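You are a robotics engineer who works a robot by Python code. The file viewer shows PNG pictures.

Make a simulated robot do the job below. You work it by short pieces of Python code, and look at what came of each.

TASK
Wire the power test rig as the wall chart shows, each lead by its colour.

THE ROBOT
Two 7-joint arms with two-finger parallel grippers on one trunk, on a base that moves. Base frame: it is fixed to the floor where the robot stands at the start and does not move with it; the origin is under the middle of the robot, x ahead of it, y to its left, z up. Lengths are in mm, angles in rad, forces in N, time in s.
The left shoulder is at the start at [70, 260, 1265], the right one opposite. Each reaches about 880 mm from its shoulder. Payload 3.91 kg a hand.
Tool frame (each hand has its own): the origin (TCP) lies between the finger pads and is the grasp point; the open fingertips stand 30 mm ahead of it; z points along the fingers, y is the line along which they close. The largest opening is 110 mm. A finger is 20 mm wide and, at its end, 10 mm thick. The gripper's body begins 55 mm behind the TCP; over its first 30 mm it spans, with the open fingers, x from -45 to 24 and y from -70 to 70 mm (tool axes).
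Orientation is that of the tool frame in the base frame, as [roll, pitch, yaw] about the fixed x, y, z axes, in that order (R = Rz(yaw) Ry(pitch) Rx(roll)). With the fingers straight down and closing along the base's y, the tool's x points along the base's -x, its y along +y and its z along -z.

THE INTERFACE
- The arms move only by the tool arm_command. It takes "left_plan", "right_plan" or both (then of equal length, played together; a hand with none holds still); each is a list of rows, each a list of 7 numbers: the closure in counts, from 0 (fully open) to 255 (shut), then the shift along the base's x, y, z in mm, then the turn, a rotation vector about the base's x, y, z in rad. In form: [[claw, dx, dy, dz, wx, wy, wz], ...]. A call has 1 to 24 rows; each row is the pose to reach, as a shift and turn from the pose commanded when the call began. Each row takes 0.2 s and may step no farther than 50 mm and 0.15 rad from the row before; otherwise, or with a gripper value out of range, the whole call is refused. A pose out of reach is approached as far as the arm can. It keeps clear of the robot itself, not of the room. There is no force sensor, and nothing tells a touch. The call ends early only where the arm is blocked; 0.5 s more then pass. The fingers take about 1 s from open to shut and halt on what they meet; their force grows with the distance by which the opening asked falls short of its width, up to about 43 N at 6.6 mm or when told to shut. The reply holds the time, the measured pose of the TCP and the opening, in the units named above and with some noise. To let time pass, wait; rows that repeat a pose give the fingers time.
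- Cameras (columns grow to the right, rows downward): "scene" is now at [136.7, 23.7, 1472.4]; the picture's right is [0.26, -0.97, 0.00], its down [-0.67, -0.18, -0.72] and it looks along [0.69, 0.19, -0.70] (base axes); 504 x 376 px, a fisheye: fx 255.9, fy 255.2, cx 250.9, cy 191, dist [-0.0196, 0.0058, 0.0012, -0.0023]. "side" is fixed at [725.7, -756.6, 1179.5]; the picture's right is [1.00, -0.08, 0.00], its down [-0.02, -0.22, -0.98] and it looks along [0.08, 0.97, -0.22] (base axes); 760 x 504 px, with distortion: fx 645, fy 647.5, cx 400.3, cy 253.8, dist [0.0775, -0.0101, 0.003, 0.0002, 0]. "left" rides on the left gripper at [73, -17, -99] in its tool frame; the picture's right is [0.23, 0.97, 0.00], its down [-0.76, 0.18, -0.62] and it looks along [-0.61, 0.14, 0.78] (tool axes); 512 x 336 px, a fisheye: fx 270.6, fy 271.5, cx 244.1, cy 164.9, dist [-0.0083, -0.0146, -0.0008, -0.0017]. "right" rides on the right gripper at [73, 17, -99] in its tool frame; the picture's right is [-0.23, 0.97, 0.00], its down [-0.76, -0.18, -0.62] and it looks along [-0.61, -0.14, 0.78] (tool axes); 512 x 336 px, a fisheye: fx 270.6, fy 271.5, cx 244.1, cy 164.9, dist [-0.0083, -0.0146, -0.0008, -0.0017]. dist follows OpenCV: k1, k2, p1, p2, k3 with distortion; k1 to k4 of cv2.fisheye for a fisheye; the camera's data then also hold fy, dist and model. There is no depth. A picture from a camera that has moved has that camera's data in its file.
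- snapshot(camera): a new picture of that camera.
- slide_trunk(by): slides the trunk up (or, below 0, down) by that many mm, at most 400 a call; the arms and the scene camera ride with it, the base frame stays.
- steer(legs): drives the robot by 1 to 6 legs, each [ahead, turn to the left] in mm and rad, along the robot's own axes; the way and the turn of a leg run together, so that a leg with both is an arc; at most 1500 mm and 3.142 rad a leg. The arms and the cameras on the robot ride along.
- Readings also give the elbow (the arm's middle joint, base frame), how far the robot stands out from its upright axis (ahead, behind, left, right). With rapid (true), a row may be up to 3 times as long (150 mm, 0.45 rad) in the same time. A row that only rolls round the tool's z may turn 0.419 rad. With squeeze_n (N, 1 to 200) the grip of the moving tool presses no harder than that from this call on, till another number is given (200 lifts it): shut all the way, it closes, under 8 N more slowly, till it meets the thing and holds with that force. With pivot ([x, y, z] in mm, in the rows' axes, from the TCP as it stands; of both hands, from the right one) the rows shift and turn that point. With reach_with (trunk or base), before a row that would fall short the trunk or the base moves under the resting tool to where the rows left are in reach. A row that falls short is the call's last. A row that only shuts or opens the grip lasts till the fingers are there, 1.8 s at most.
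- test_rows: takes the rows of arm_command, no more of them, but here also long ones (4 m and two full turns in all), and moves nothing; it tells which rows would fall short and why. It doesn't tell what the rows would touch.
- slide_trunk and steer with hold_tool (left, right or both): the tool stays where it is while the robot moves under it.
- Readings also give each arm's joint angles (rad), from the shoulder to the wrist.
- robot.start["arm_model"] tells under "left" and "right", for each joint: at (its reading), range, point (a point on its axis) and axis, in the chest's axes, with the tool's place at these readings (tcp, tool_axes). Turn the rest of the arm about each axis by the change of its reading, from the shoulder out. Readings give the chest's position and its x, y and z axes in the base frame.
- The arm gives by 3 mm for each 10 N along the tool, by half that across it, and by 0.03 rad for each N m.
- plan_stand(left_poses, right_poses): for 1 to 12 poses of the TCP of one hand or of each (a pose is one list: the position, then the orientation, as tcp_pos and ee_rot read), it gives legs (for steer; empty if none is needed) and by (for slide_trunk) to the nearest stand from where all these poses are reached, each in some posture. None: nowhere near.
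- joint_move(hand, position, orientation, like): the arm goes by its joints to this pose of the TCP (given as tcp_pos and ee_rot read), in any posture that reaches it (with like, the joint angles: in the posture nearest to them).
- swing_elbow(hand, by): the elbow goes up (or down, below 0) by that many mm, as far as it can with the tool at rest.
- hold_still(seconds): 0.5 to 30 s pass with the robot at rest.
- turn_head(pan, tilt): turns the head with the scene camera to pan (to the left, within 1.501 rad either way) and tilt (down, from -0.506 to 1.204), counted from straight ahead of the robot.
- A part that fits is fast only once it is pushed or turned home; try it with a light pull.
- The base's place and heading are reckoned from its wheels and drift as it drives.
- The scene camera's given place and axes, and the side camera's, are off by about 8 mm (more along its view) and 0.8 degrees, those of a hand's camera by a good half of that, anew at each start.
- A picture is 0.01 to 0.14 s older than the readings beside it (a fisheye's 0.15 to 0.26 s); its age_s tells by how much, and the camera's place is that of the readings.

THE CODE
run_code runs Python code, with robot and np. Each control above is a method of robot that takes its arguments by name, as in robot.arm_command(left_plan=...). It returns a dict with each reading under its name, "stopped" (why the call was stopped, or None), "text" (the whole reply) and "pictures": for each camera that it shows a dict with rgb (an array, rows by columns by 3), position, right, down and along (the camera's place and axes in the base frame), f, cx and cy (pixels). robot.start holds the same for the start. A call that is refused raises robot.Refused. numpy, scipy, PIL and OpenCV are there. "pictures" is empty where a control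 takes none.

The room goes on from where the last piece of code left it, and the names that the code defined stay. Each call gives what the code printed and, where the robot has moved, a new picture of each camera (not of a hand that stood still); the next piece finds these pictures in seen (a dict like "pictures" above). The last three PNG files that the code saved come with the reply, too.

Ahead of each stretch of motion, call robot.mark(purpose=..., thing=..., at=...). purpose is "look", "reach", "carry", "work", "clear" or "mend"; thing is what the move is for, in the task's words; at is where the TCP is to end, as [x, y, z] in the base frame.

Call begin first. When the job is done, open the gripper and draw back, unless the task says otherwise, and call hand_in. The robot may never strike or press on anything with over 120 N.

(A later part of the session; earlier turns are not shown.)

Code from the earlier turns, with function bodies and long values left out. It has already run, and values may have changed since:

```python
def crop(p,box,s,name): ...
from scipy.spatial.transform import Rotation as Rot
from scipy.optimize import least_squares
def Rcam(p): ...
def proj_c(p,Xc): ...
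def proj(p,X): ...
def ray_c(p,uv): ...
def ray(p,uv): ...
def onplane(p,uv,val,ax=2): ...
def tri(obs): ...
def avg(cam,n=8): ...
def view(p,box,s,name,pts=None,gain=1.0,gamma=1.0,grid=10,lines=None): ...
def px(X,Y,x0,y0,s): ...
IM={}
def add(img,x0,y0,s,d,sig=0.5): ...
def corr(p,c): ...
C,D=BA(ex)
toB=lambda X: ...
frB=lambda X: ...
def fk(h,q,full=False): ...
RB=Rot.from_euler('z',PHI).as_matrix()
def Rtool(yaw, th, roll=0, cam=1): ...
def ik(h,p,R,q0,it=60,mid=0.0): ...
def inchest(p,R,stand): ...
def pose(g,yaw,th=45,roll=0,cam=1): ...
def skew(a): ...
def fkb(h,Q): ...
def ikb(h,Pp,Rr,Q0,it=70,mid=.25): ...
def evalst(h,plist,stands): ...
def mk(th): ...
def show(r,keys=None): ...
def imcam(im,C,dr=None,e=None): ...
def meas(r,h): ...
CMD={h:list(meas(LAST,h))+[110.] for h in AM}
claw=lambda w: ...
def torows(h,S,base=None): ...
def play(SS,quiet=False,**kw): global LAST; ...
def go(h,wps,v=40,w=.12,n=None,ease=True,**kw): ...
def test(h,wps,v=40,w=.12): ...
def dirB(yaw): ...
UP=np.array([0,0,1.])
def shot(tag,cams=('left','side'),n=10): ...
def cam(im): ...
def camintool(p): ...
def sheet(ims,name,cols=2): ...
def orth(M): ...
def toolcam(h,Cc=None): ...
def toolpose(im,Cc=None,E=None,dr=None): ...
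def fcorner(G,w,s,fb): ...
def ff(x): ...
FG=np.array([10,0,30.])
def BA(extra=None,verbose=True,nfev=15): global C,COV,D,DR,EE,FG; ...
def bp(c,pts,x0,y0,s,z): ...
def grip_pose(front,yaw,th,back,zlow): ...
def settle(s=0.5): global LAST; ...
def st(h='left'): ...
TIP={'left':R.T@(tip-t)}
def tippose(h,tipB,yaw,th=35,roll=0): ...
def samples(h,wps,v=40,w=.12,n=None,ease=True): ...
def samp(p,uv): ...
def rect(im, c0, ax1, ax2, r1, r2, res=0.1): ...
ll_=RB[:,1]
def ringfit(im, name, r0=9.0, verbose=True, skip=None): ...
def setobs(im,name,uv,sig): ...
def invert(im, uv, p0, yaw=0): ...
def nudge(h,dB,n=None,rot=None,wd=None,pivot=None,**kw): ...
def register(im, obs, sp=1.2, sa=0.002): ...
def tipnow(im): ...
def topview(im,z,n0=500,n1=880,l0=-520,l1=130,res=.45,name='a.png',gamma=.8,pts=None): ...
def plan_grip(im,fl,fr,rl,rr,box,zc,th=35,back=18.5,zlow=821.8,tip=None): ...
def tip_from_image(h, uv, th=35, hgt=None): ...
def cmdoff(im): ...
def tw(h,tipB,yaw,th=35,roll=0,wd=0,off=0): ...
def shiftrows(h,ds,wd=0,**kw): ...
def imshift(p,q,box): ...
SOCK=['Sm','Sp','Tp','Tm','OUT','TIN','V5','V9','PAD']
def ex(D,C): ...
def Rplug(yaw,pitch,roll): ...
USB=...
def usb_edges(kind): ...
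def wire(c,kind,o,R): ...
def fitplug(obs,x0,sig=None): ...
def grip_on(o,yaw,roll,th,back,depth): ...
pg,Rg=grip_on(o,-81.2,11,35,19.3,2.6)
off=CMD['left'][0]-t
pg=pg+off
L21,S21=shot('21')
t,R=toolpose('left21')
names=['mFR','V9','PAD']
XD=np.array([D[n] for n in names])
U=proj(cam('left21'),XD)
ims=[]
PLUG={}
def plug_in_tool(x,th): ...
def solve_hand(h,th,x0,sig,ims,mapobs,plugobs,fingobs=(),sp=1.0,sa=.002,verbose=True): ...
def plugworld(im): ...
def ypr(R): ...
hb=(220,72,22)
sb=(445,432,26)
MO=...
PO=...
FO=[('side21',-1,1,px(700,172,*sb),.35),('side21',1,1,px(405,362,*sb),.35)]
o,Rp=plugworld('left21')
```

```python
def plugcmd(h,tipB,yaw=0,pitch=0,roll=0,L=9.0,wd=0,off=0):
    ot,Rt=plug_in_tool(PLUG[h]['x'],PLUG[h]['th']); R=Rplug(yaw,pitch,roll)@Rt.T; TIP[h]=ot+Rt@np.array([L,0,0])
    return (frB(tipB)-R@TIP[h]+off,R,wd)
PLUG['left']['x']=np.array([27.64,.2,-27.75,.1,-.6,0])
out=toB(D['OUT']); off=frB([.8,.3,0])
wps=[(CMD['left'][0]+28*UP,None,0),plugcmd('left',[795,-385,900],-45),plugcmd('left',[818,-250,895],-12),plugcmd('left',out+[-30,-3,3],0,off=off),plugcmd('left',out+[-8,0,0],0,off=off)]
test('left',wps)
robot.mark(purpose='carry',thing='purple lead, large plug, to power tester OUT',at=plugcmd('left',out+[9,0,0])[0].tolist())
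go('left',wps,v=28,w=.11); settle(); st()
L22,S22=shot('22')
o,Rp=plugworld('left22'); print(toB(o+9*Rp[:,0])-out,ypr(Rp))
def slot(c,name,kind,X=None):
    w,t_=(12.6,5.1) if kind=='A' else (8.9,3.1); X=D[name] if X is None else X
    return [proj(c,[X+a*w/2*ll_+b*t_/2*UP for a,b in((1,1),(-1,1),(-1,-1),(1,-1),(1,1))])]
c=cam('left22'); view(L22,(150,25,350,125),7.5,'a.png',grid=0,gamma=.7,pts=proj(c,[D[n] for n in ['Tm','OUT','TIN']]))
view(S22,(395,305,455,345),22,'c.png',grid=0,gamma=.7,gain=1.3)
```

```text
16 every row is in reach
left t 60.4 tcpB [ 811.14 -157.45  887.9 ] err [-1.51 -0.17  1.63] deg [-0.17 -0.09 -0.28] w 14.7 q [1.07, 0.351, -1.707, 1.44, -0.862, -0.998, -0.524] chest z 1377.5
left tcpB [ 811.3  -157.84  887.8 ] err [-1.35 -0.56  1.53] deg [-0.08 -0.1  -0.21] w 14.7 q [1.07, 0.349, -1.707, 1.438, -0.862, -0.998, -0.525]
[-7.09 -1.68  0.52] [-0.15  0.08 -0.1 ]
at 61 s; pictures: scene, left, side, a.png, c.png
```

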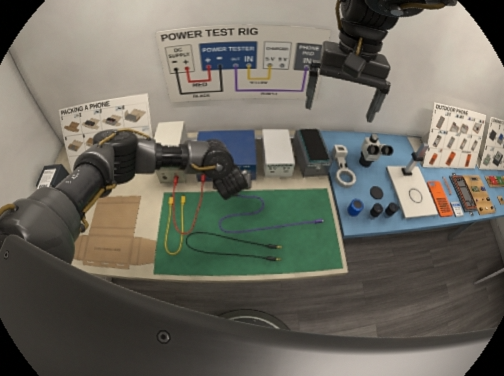

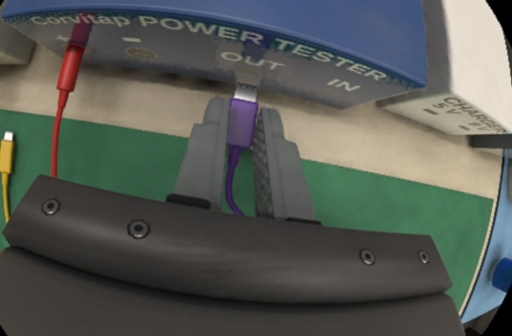

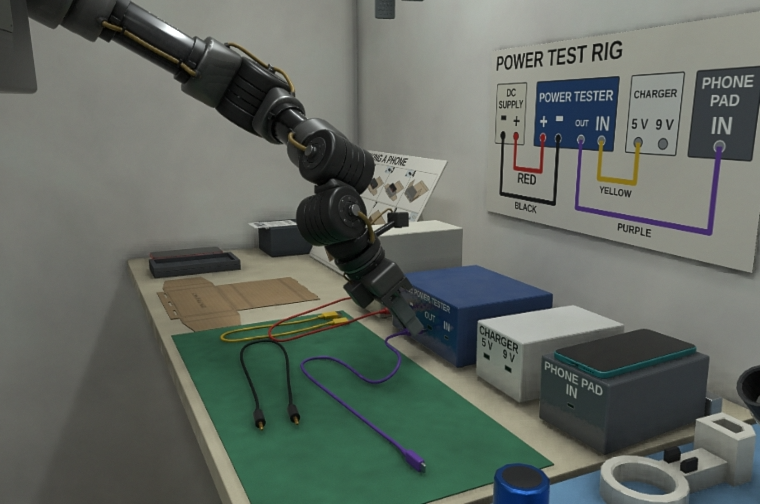

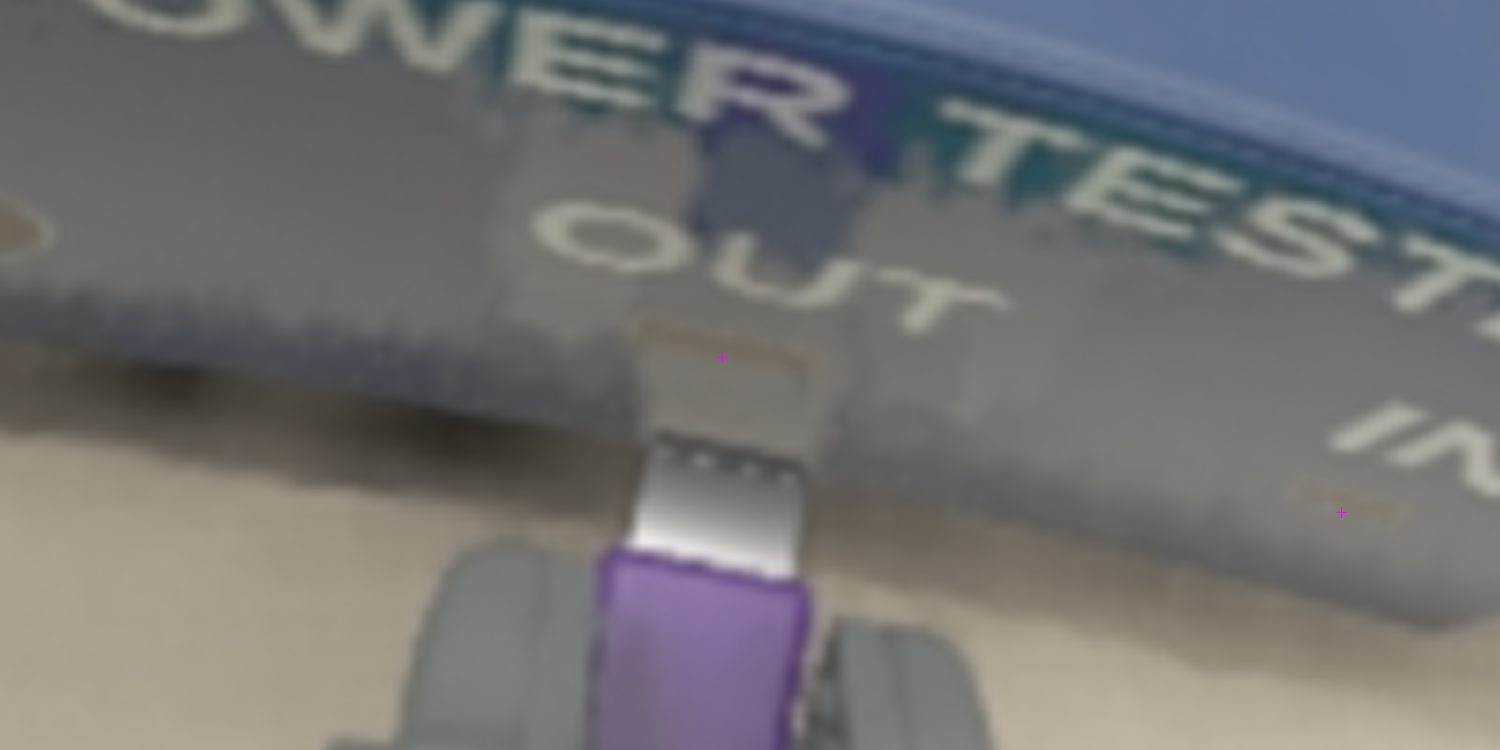

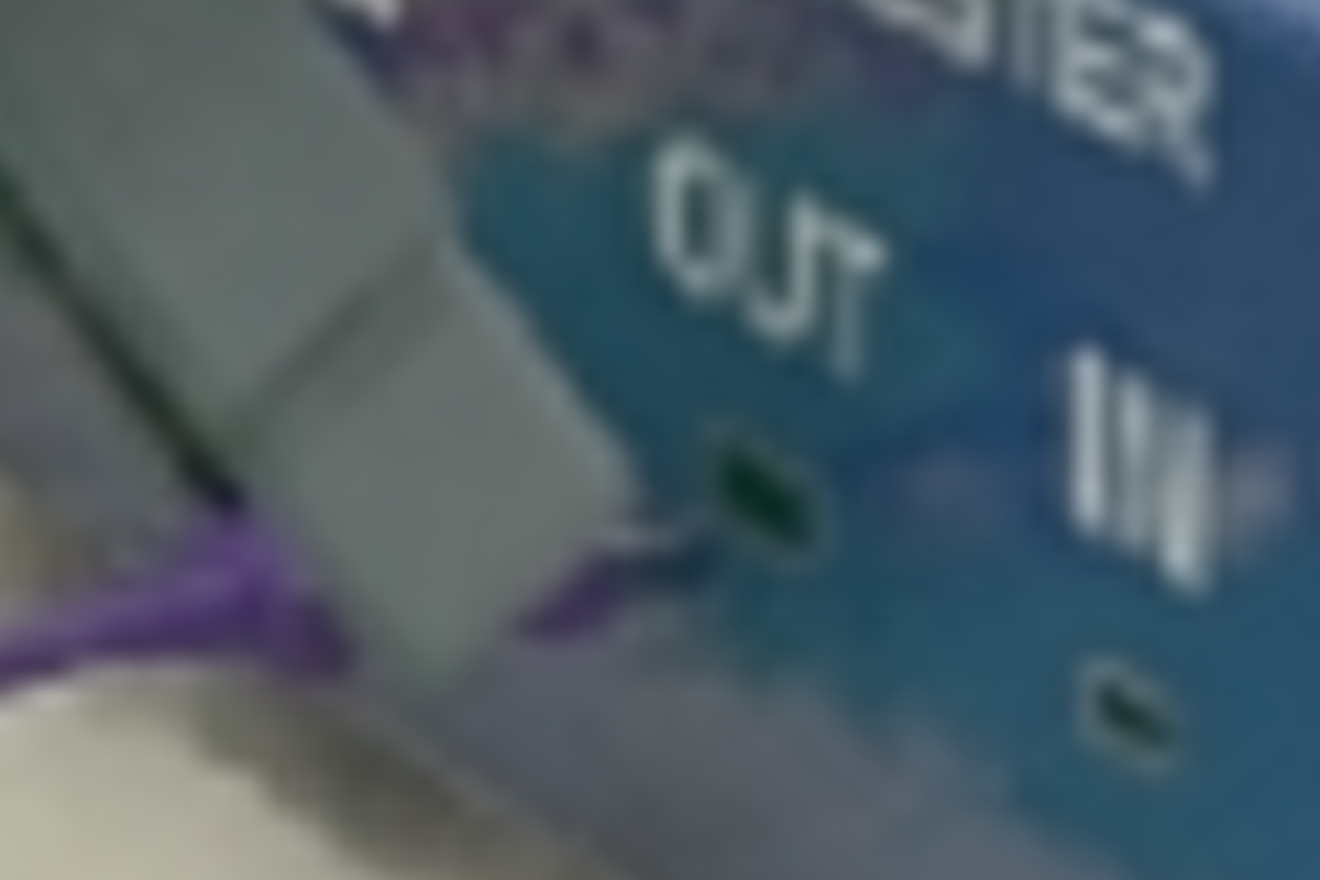

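```python
def enh(p,box,s,ch=(1,0,-1),name=None,**kw):
    q=dict(p); a=p['rgbf']@np.array(ch,float); x0,y0,x1,y1=box; sub=a[max(y0,0):y1,max(x0,0):x1]; lo,hi=np.percentile(sub,[.5,99.5])
    q['rgbf']=np.repeat(((a-lo)/(hi-lo)*255)[...,None],3,2); return view(q,box,s,name,grid=0,**kw)
def tiles(im,names,w=36,hh=22,s=14,name='b.png',chs=((1,1,1),(1,0,-1))):
    U=proj(cam(im),[D[n] for n in names]); ims=[]; org={}
    for n,u in zip(names,U):
        x0,y0=int(u[0])-w//2,int(u[1])-hh//2; org[n]=(x0,y0,s)
        for ch in chs: ims.append(enh(IM[im][1],(x0,y0,x0+w,y0+hh),s,ch,pts=[u]))
    sheet(ims,name,len(chs)); print(org,'tile',w*s,hh*s); return org
org=tiles('left22',['OUT','TIN','V5','V9'])
view(L22,(220,62,275,107),22,'a.png',grid=0,gamma=.8)
```

```text
{'OUT': (227, 61, 14), 'TIN': (310, 81, 14), 'V5': (411, 101, 14), 'V9': (445, 117, 14)} tile 504 308
at 61 s; pictures: b.png, a.png
```

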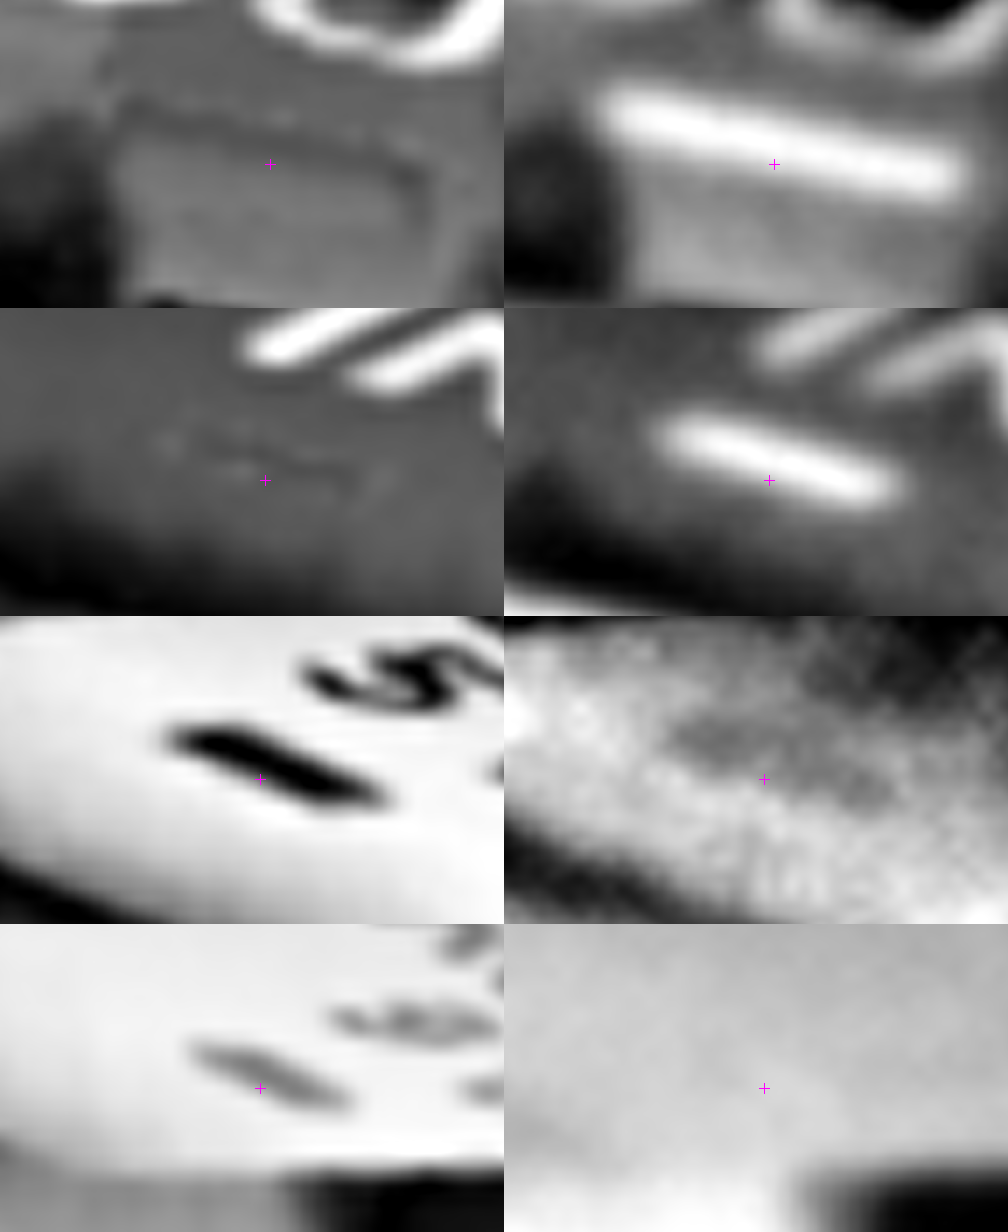

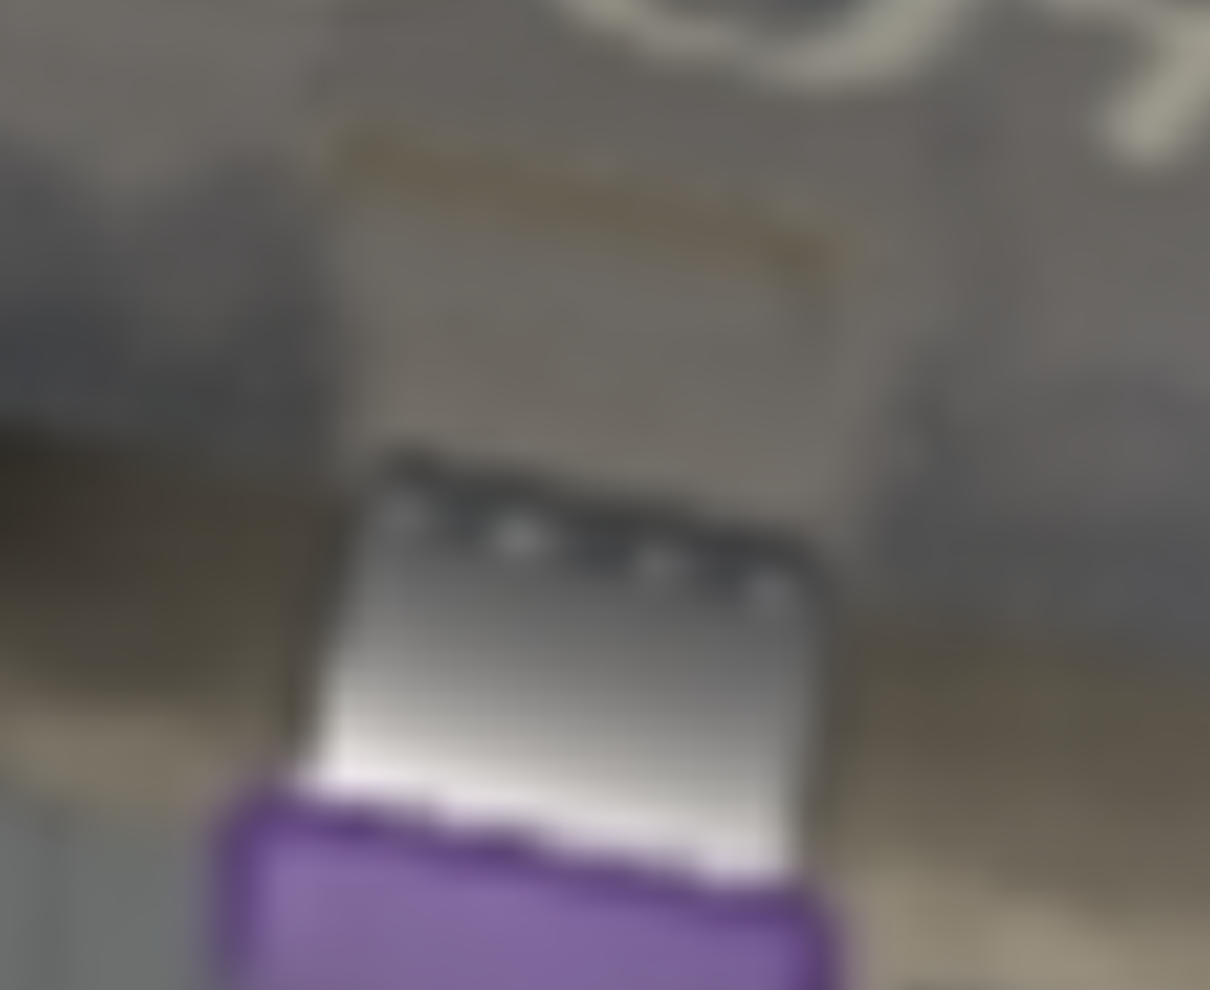

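```python
MO2=[('left22','OUT',px(276,146,*org['OUT']),.15),('left22','TIN',px(276,153,*org['TIN']),.15),('left22','V5',px(276,151,*org['V5']),.15),('left22','V9',px(271,153,*org['V9']),.2),('left22','Tm',ringfit('left22','Tm',8.5),.25)]
for im,n,uv,s in MO+MO2: setobs(im,n,uv,s)
BA(ex,verbose=False,nfev=8)
for n in SOCK: print(n,toB(D[n]),end='; ')
x=solve_hand('left',35,[28,0,-28,0,0,0],[5,.3,5,.7,3,3],['left21','left22'],MO+MO2,PO,FO)
def report(im,name,kind):
    o,Rp=plugworld(im); d=toB(o+USB[kind]['l']*Rp[:,0]-D[name]); print('nose - socket',d,'ypr',ypr(Rp)); return o,Rp,d
o,Rp,d=report('left22','OUT','A')
def fingerlines(im,c):
    t,R=toolpose(im); w=IM[im][1]['w']; out=[]
    for s_ in (-1,1):
        for dy in (0,8):
            P_=np.array([[FG[0],s_*(w/2+FG[1]+dy),FG[2]-15],[FG[0],s_*(w/2+FG[1]+dy),FG[2]],[-FG[0],s_*(w/2+FG[1]+dy),FG[2]],[-FG[0],s_*(w/2+FG[1]+dy),FG[2]-15]])
            if s_==1: out.append(proj(c,P_@R.T+t))
    return out
c=cam('side22')
sheet([view(S22,(400,315,440,343),28,None,grid=0,gamma=.7,gain=1.4,lines=wire(c,'A',o,Rp)+slot(c,'OUT','A')+fingerlines('left22',c)),view(S22,(400,315,440,343),28,None,grid=0,gamma=.7,gain=1.4)],'c.png',1)
c=cam('left22'); view(L22,(220,62,275,107),18,'a.png',grid=0,gamma=.8,lines=wire(c,'A',o,Rp)+slot(c,'OUT','A'))
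```

```text
left22 Tm uv [140.74  53.23] shift l,z [-0.51  2.53] r [ 8.3   0.11 -0.14] res 0.27
Sm [853.68  87.44 859.07]; Sp [853.9   43.52 858.98]; Tp [856.82 -53.43 858.98]; Tm [856.88 -97.44 859.1 ]; OUT [ 856.8  -157.43  858.85]; TIN [ 856.85 -207.27  859.2 ]; V5 [ 868.16 -293.94  858.98]; V9 [ 868.37 -342.03  858.94]; PAD [ 868.76 -457.68  858.96]; in hand [ 27.65   0.19 -27.76   0.23  -1.13   0.1 ] +- [0.11 0.12 0.28 0.42 1.21 1.62] 
 res [ 0.8  0.4 -0.3  0.6  0.3 -0.2  0.1 -0.4 -0.   0.4 -0.5 -0.   0.3  0.   0.1  0.2  1.6 -0.3 -1.2 -0.3  0.9  0.1 -1.5  0.   0.3  0.3 -1.3  1.   0.8
  0.3 -1.8 -0.7 -1.  -2.1  0.8  0.9  0.5 -0.5 -0.8  0.1 -0.9 -0.8]
  left21 [ 1.17 -1.1   1.19] [-0.05 -0.03 -0.06]
  left22 [-0.13  0.4   0.77] [-0.03 -0.04  0.02]
nose - socket [-7.64 -1.66 -0.41] ypr [-0.06 -0.48  0.03]
at 61 s; pictures: c.png, a.png
```

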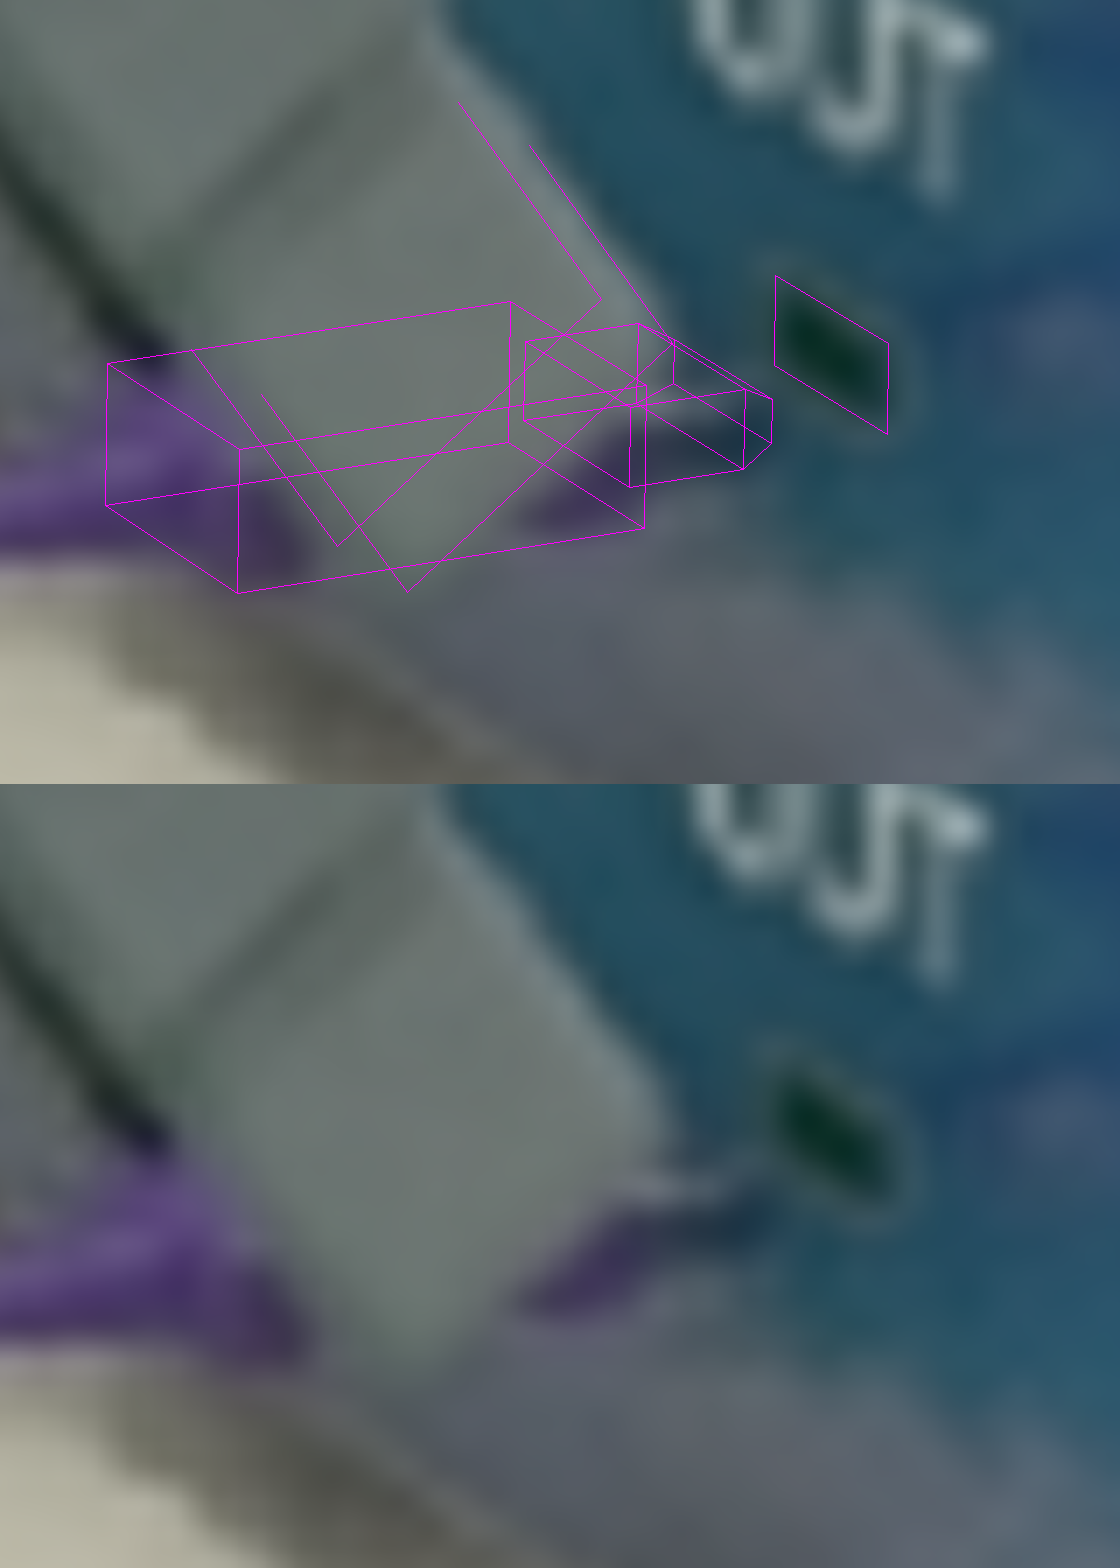

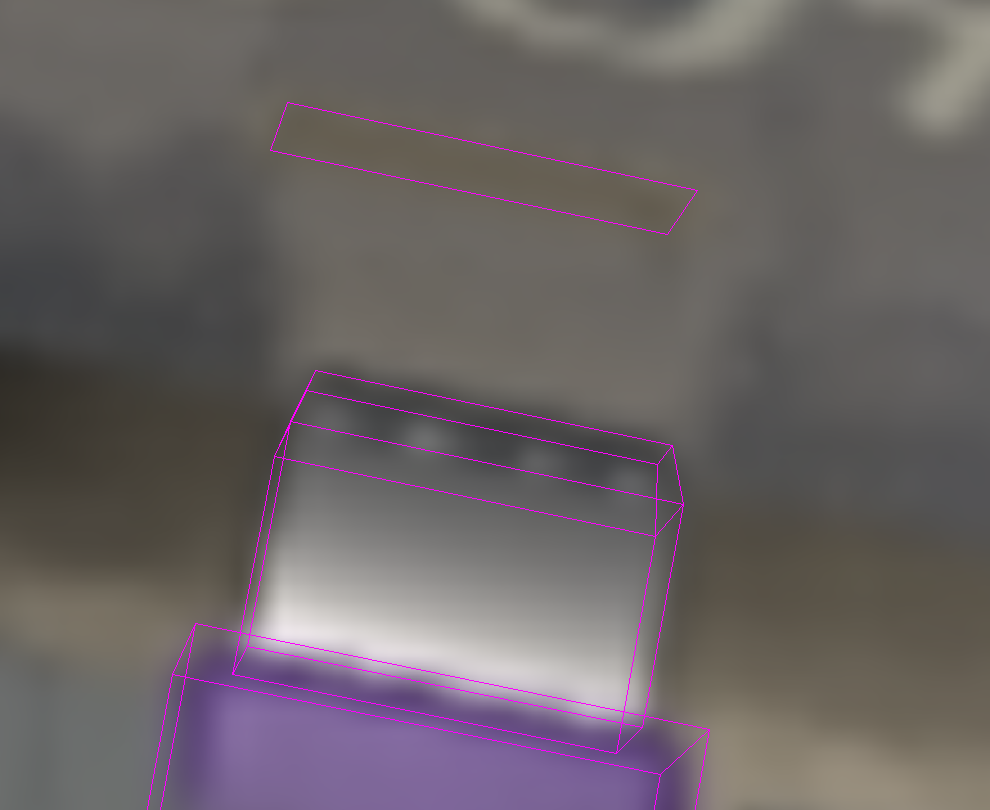

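```python
from scipy.special import erf
def slotfit(im,name,kind,ch=(1,0,-1),m=4.0,verbose=True):
    c=cam(im); w,t_=(12.8,5.2) if kind=='A' else (9.2,3.2); X=D[name]; u0=proj(c,X)[0]
    Q=proj(c,[X+a*w/2*ll_+b*t_/2*UP for a,b in((1,1),(-1,1),(-1,-1),(1,-1))])
    e1=(Q[0]+Q[3]-Q[1]-Q[2])/4; e2=(Q[0]+Q[1]-Q[2]-Q[3])/4; M=np.linalg.inv(np.c_[e1,e2]); k=1/np.linalg.norm(M,axis=1)
    I=IM[im][1]['rgbf']@np.array(ch,float); yy,xx=np.mgrid[:I.shape[0],:I.shape[1]]; P_=np.c_[xx.ravel(),yy.ravel()].astype(float)
    near=np.abs(P_-u0).max(1)<40; P_=P_[near]; V=I.ravel()[near]; d=np.zeros(2); sg=1.1
    for it in range(4):
        ab=(P_-u0-d)@M.T; mk=(np.abs(ab[:,0])<1+m/k[0])&(np.abs(ab[:,1])<1+m/k[1]); p=P_[mk]-u0; v=V[mk]
        def f(x):
            ab=(p-x[:2])@M.T; s2=abs(x[2])*1.414
            g=(erf((ab[:,0]+1)*k[0]/s2)-erf((ab[:,0]-1)*k[0]/s2))*(erf((ab[:,1]+1)*k[1]/s2)-erf((ab[:,1]-1)*k[1]/s2))/4
            A=np.c_[g,np.ones(len(p)),p]; co=np.linalg.lstsq(A,v,rcond=None)[0]; f.co=co; return np.r_[A@co-v,(x[2]-1.1)*3]
        s=least_squares(f,np.r_[d,sg]); d=s.x[:2]; sg=s.x[2]
    if verbose: print(' ',im,name,'d',d,'blur %.2f amp %.1f rms %.2f'%(sg,f.co[0],np.std(s.fun)))
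    return u0+d
for n,k_,ch in [('OUT','A',(1,0,-1)),('TIN','C',(1,0,-1)),('V5','A',(1,1,1)),('V9','A',(1,1,1))]: slotfit('left22',n,k_,ch)
nudge('left',[5.3,1.6,.5],n=3); settle(); st()
L23,S23=shot('23')
def regslots(im,lst,extra=None):
    obs={}
    for it in range(2):
        obs={n:(slotfit(im,n,k_,ch,verbose=it==1),sg) for n,k_,ch,sg in lst}
        if extra: obs.update(extra())
        register(im,obs)
    return obs
LST=[('OUT','A',(1,0,-1),.2),('TIN','C',(1,0,-1),.15),('V5','A',(1,1,1),.15),('V9','A',(1,1,1),.2)]
regslots('left23',LST,lambda:{'Tm':(ringfit('left23','Tm',8.3,False),.3)})
o,Rp,d=report('left23','OUT','A')
c=cam('side23'); view(S23,(400,315,440,343),28,'c.png',grid=0,gamma=.7,gain=1.4,lines=wire(c,'A',o,Rp)+slot(c,'OUT','A')+fingerlines('left23',c))
c=cam('left23'); view(L23,(220,62,275,107),18,'a.png',grid=0,gamma=.8,lines=wire(c,'A',o,Rp)+slot(c,'OUT','A'))
```

```text
left22 OUT d [-0.16  0.02] blur 1.70 amp 20.9 rms 1.38
  left22 TIN d [ 0.12 -0.04] blur 1.45 amp 32.7 rms 1.00
  left22 V5 d [ 0.02 -0.09] blur 0.83 amp -258.6 rms 8.90
  left22 V9 d [0.04 0.  ] blur 0.81 amp -240.5 rms 8.68
left t 61.9 tcpB [ 816.55 -156.1   886.6 ] err [-1.4  -0.41 -0.17] deg [-0.08 -0.09 -0.32] w 14.7 q [1.077, 0.354, -1.71, 1.429, -0.85, -0.986, -0.538] chest z 1377.5
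left tcpB [ 816.25 -156.3   886.3 ] err [-1.7  -0.62 -0.47] deg [-0.08 -0.1  -0.21] w 14.7 q [1.077, 0.354, -1.71, 1.429, -0.85, -0.986, -0.538]
left23 reg [0.04 0.09 0.64] [-0.01  0.06 -0.01] res [[-0.08, -0.06], [-0.03, 0.05], [0.06, 0.02], [-0.01, -0.08], [0.19, 0.04]]
  left23 OUT d [0.16 0.05] blur 1.48 amp 18.6 rms 3.53
  left23 TIN d [ 0.04 -0.04] blur 1.37 amp 30.6 rms 1.15
  left23 V5 d [-0.06 -0.02] blur 0.82 amp -255.1 rms 9.65
  left23 V9 d [-0.    0.08] blur 0.70 amp -219.2 rms 15.12
left23 reg [0.   0.09 0.62] [-0.01  0.06 -0.01] res [[-0.11, -0.05], [-0.02, 0.04], [0.05, 0.02], [-0.01, -0.08], [0.23, 0.03]]
nose - socket [-2.89  0.59 -0.15] ypr [-0.12 -0.47  0.04]
at 62 s; pictures: scene, left, side, c.png, a.png
```

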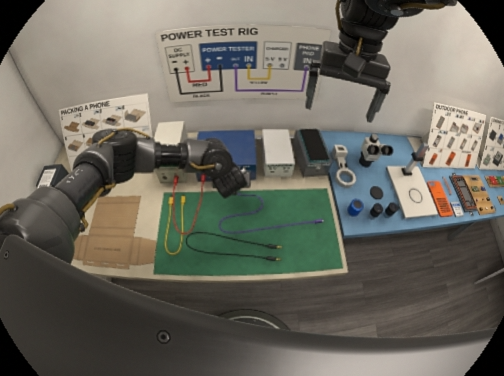

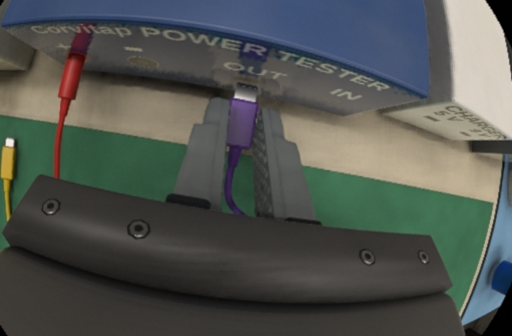

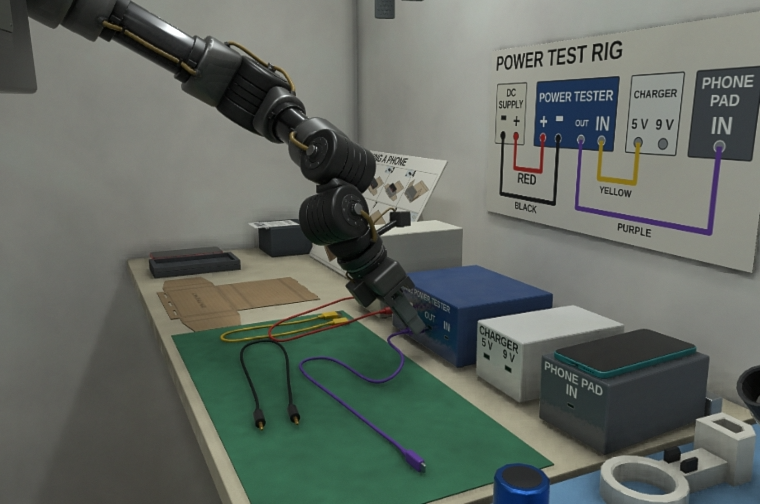

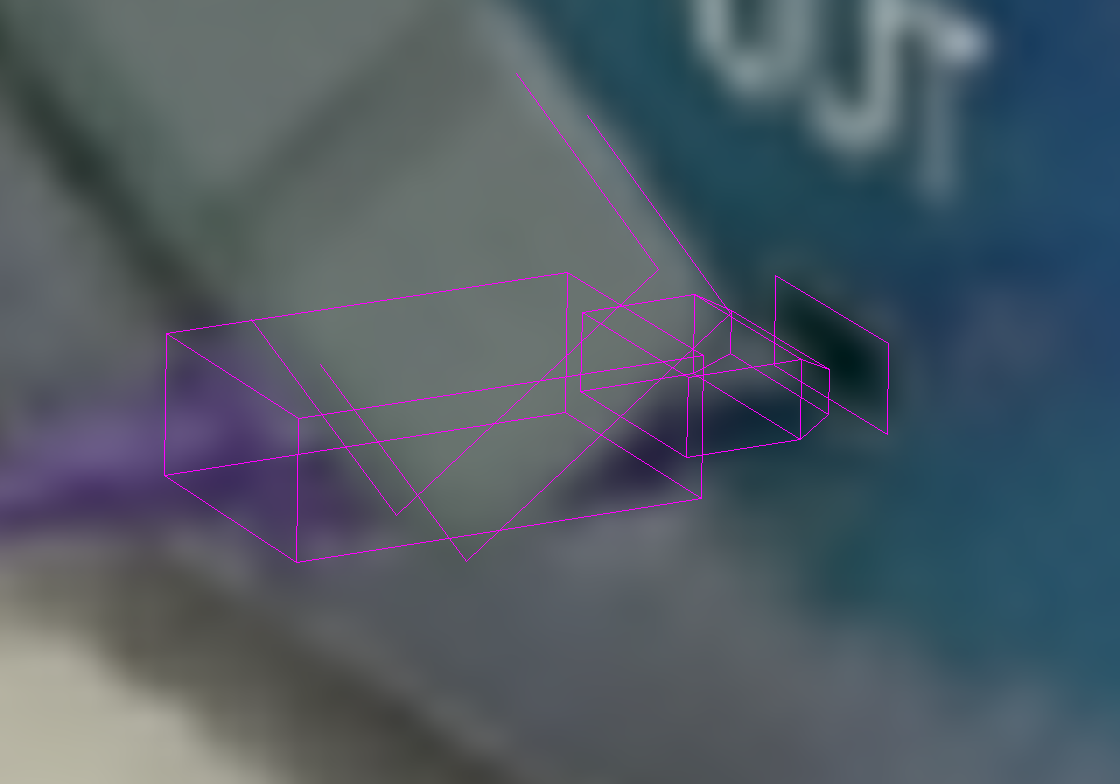

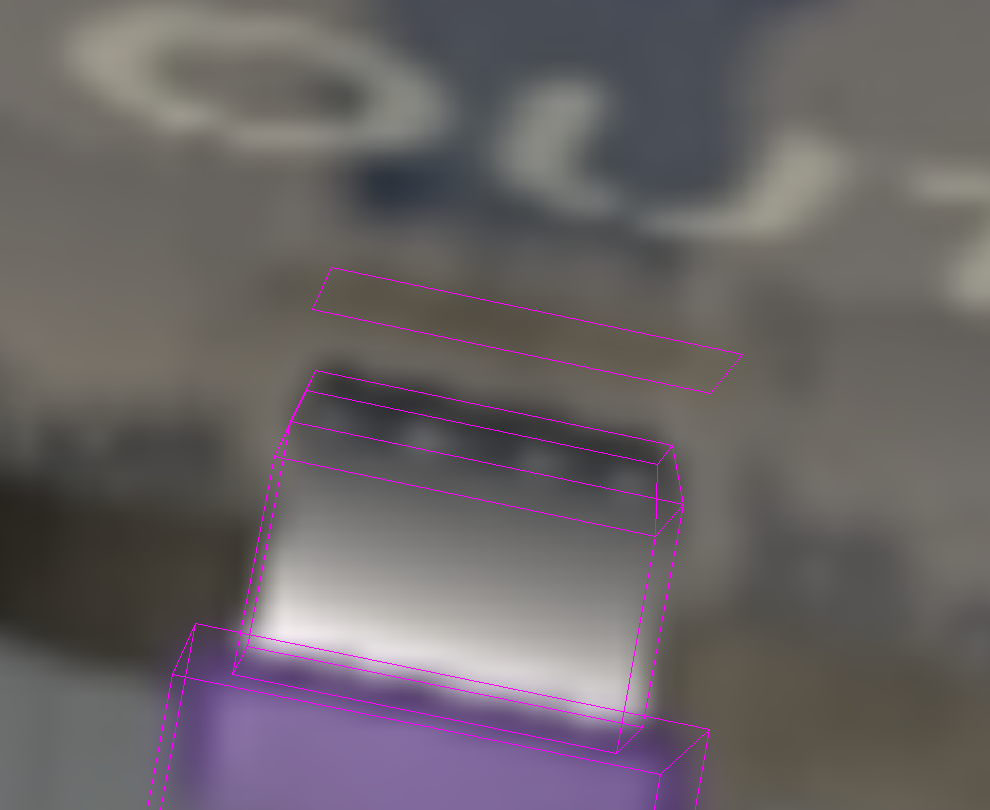

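```python
robot.mark(purpose='work',thing='purple lead, large plug, into power tester OUT',at=(CMD['left'][0]+frB([12,-.5,.2])).tolist())
shiftrows('left',[[1,-.5,.25],[2.3,-.5,.25],[4,-.5,.25],[5.8,-.5,.25]]); settle(); st()
L24,S24=shot('24')
regslots('left24',LST[1:],lambda:{'Tm':(ringfit('left24','Tm',8.3,False),.3)})
o,Rp,d=report('left24','OUT','A')
c=cam('side24'); view(S24,(400,315,440,343),28,'c.png',grid=0,gamma=.7,gain=1.4,lines=wire(c,'A',o,Rp)+slot(c,'OUT','A')+fingerlines('left24',c))
c=cam('left24'); view(L24,(220,67,275,112),18,'a.png',grid=0,gamma=.8,lines=wire(c,'A',o,Rp)+slot(c,'OUT','A'))
```

```text
left t 63.6 tcpB [ 820.6  -156.24  887.  ] err [-3.15 -0.05 -0.02] deg [-0.17  0.02 -0.28] w 14.7 q [1.082, 0.349, -1.71, 1.41, -0.841, -0.969, -0.552] chest z 1377.8
left tcpB [ 820.69 -156.27  887.  ] err [-3.06 -0.09 -0.02] deg [-0.08  0.02 -0.21] w 14.7 q [1.082, 0.349, -1.71, 1.41, -0.843, -0.969, -0.552]
left24 reg [0.57 0.94 0.62] [-0.02 -0.11  0.01] res [[0.11, 0.14], [-0.19, -0.05], [0.13, -0.05], [-0.14, -0.28]]
  left24 TIN d [-0.11 -0.14] blur 1.42 amp 30.8 rms 0.93
  left24 V5 d [0.19 0.05] blur 0.75 amp -233.0 rms 11.03
  left24 V9 d [-0.14  0.04] blur 0.60 amp -180.6 rms 22.57
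left24 reg [0.57 0.94 0.59] [-0.02 -0.11  0.01] res [[0.11, 0.14], [-0.19, -0.05], [0.13, -0.05], [-0.15, -0.29]]
nose - socket [ 1.84 -0.41  0.32] ypr [-0.14 -0.59  0.09]
at 64 s; pictures: scene, left, side, c.png, a.png
```

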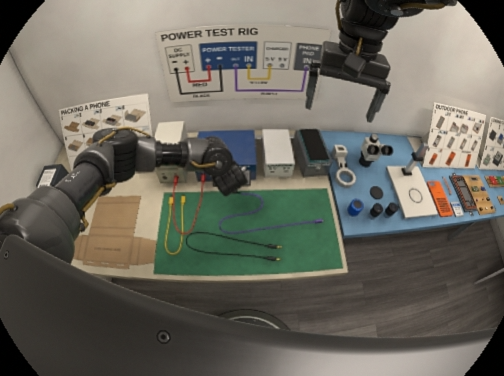

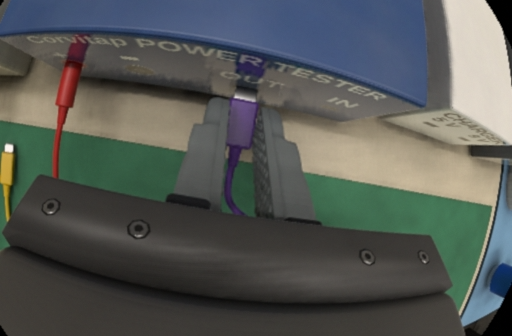

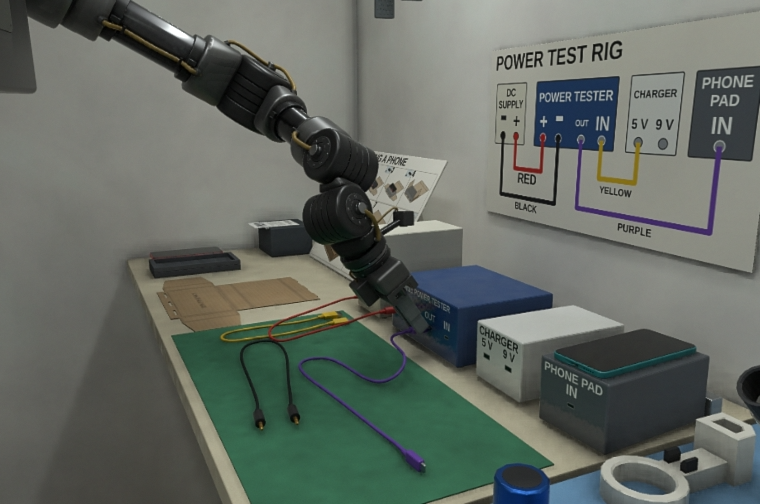

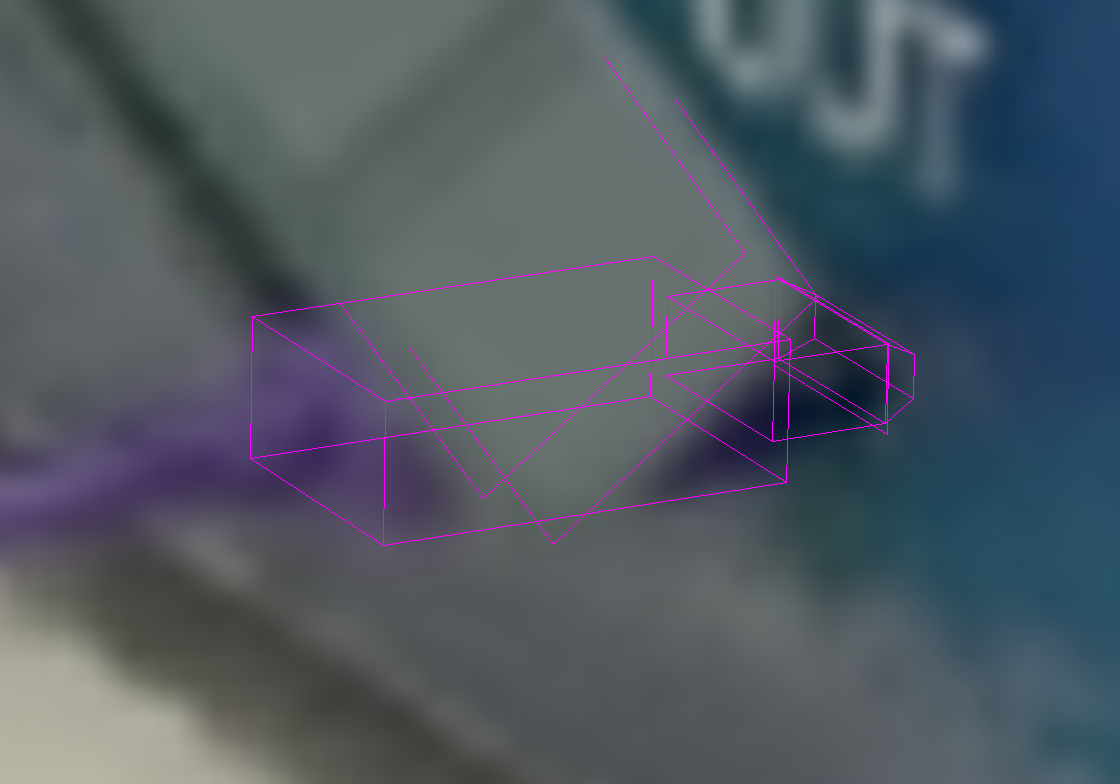

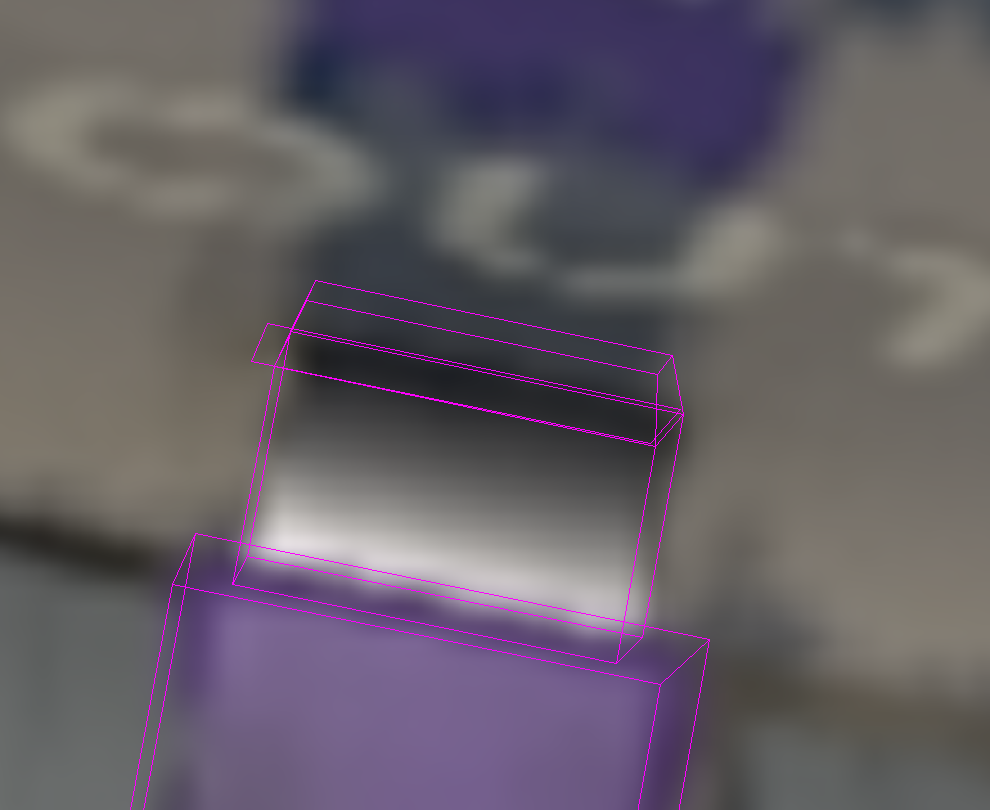

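```python
shiftrows('left',[[1,.3,-.15],[2.5,.3,-.15],[4,.3,-.15]]); settle(); st()
L25,S25=shot('25')
regslots('left25',LST[1:3],lambda:{'Tm':(ringfit('left25','Tm',8.3,False),.4)})
o,Rp,d=report('left25','OUT','A')
c=cam('side25'); view(S25,(400,315,440,343),28,'c.png',grid=0,gamma=.7,gain=1.4,lines=wire(c,'A',o,Rp)+slot(c,'OUT','A')+fingerlines('left25',c))
c=cam('left25'); view(L25,(220,67,275,112),18,'a.png',grid=0,gamma=.8,lines=wire(c,'A',o,Rp)+slot(c,'OUT','A'))
```

```text
left t 64.9 tcpB [ 822.41 -157.62  887.2 ] err [-5.34 -1.74  0.33] deg [-0.07  0.31 -0.27] w 14.7 q [1.084, 0.347, -1.71, 1.398, -0.841, -0.955, -0.559] chest z 1379.2
left tcpB [ 822.41 -157.62  887.2 ] err [-5.34 -1.74  0.33] deg [-0.07  0.31 -0.27] w 14.7 q [1.084, 0.347, -1.709, 1.398, -0.843, -0.955, -0.559]
left25 reg [ 0.36 -0.94  0.82] [ 0.02  0.06 -0.06] res [[-0.05, 0.03], [0.04, -0.06], [0.19, 0.03]]
  left25 TIN d [ 0.05 -0.03] blur 1.29 amp 26.3 rms 0.95
  left25 V5 d [-0.05  0.05] blur 0.73 amp -228.1 rms 11.98
left25 reg [ 0.36 -0.95  0.86] [ 0.02  0.06 -0.06] res [[-0.05, 0.04], [0.05, -0.06], [0.21, 0.02]]
nose - socket [ 4.03 -0.37 -0.08] ypr [-0.17 -0.78 -0.02]
at 65 s; pictures: scene, side, c.png, a.png
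```

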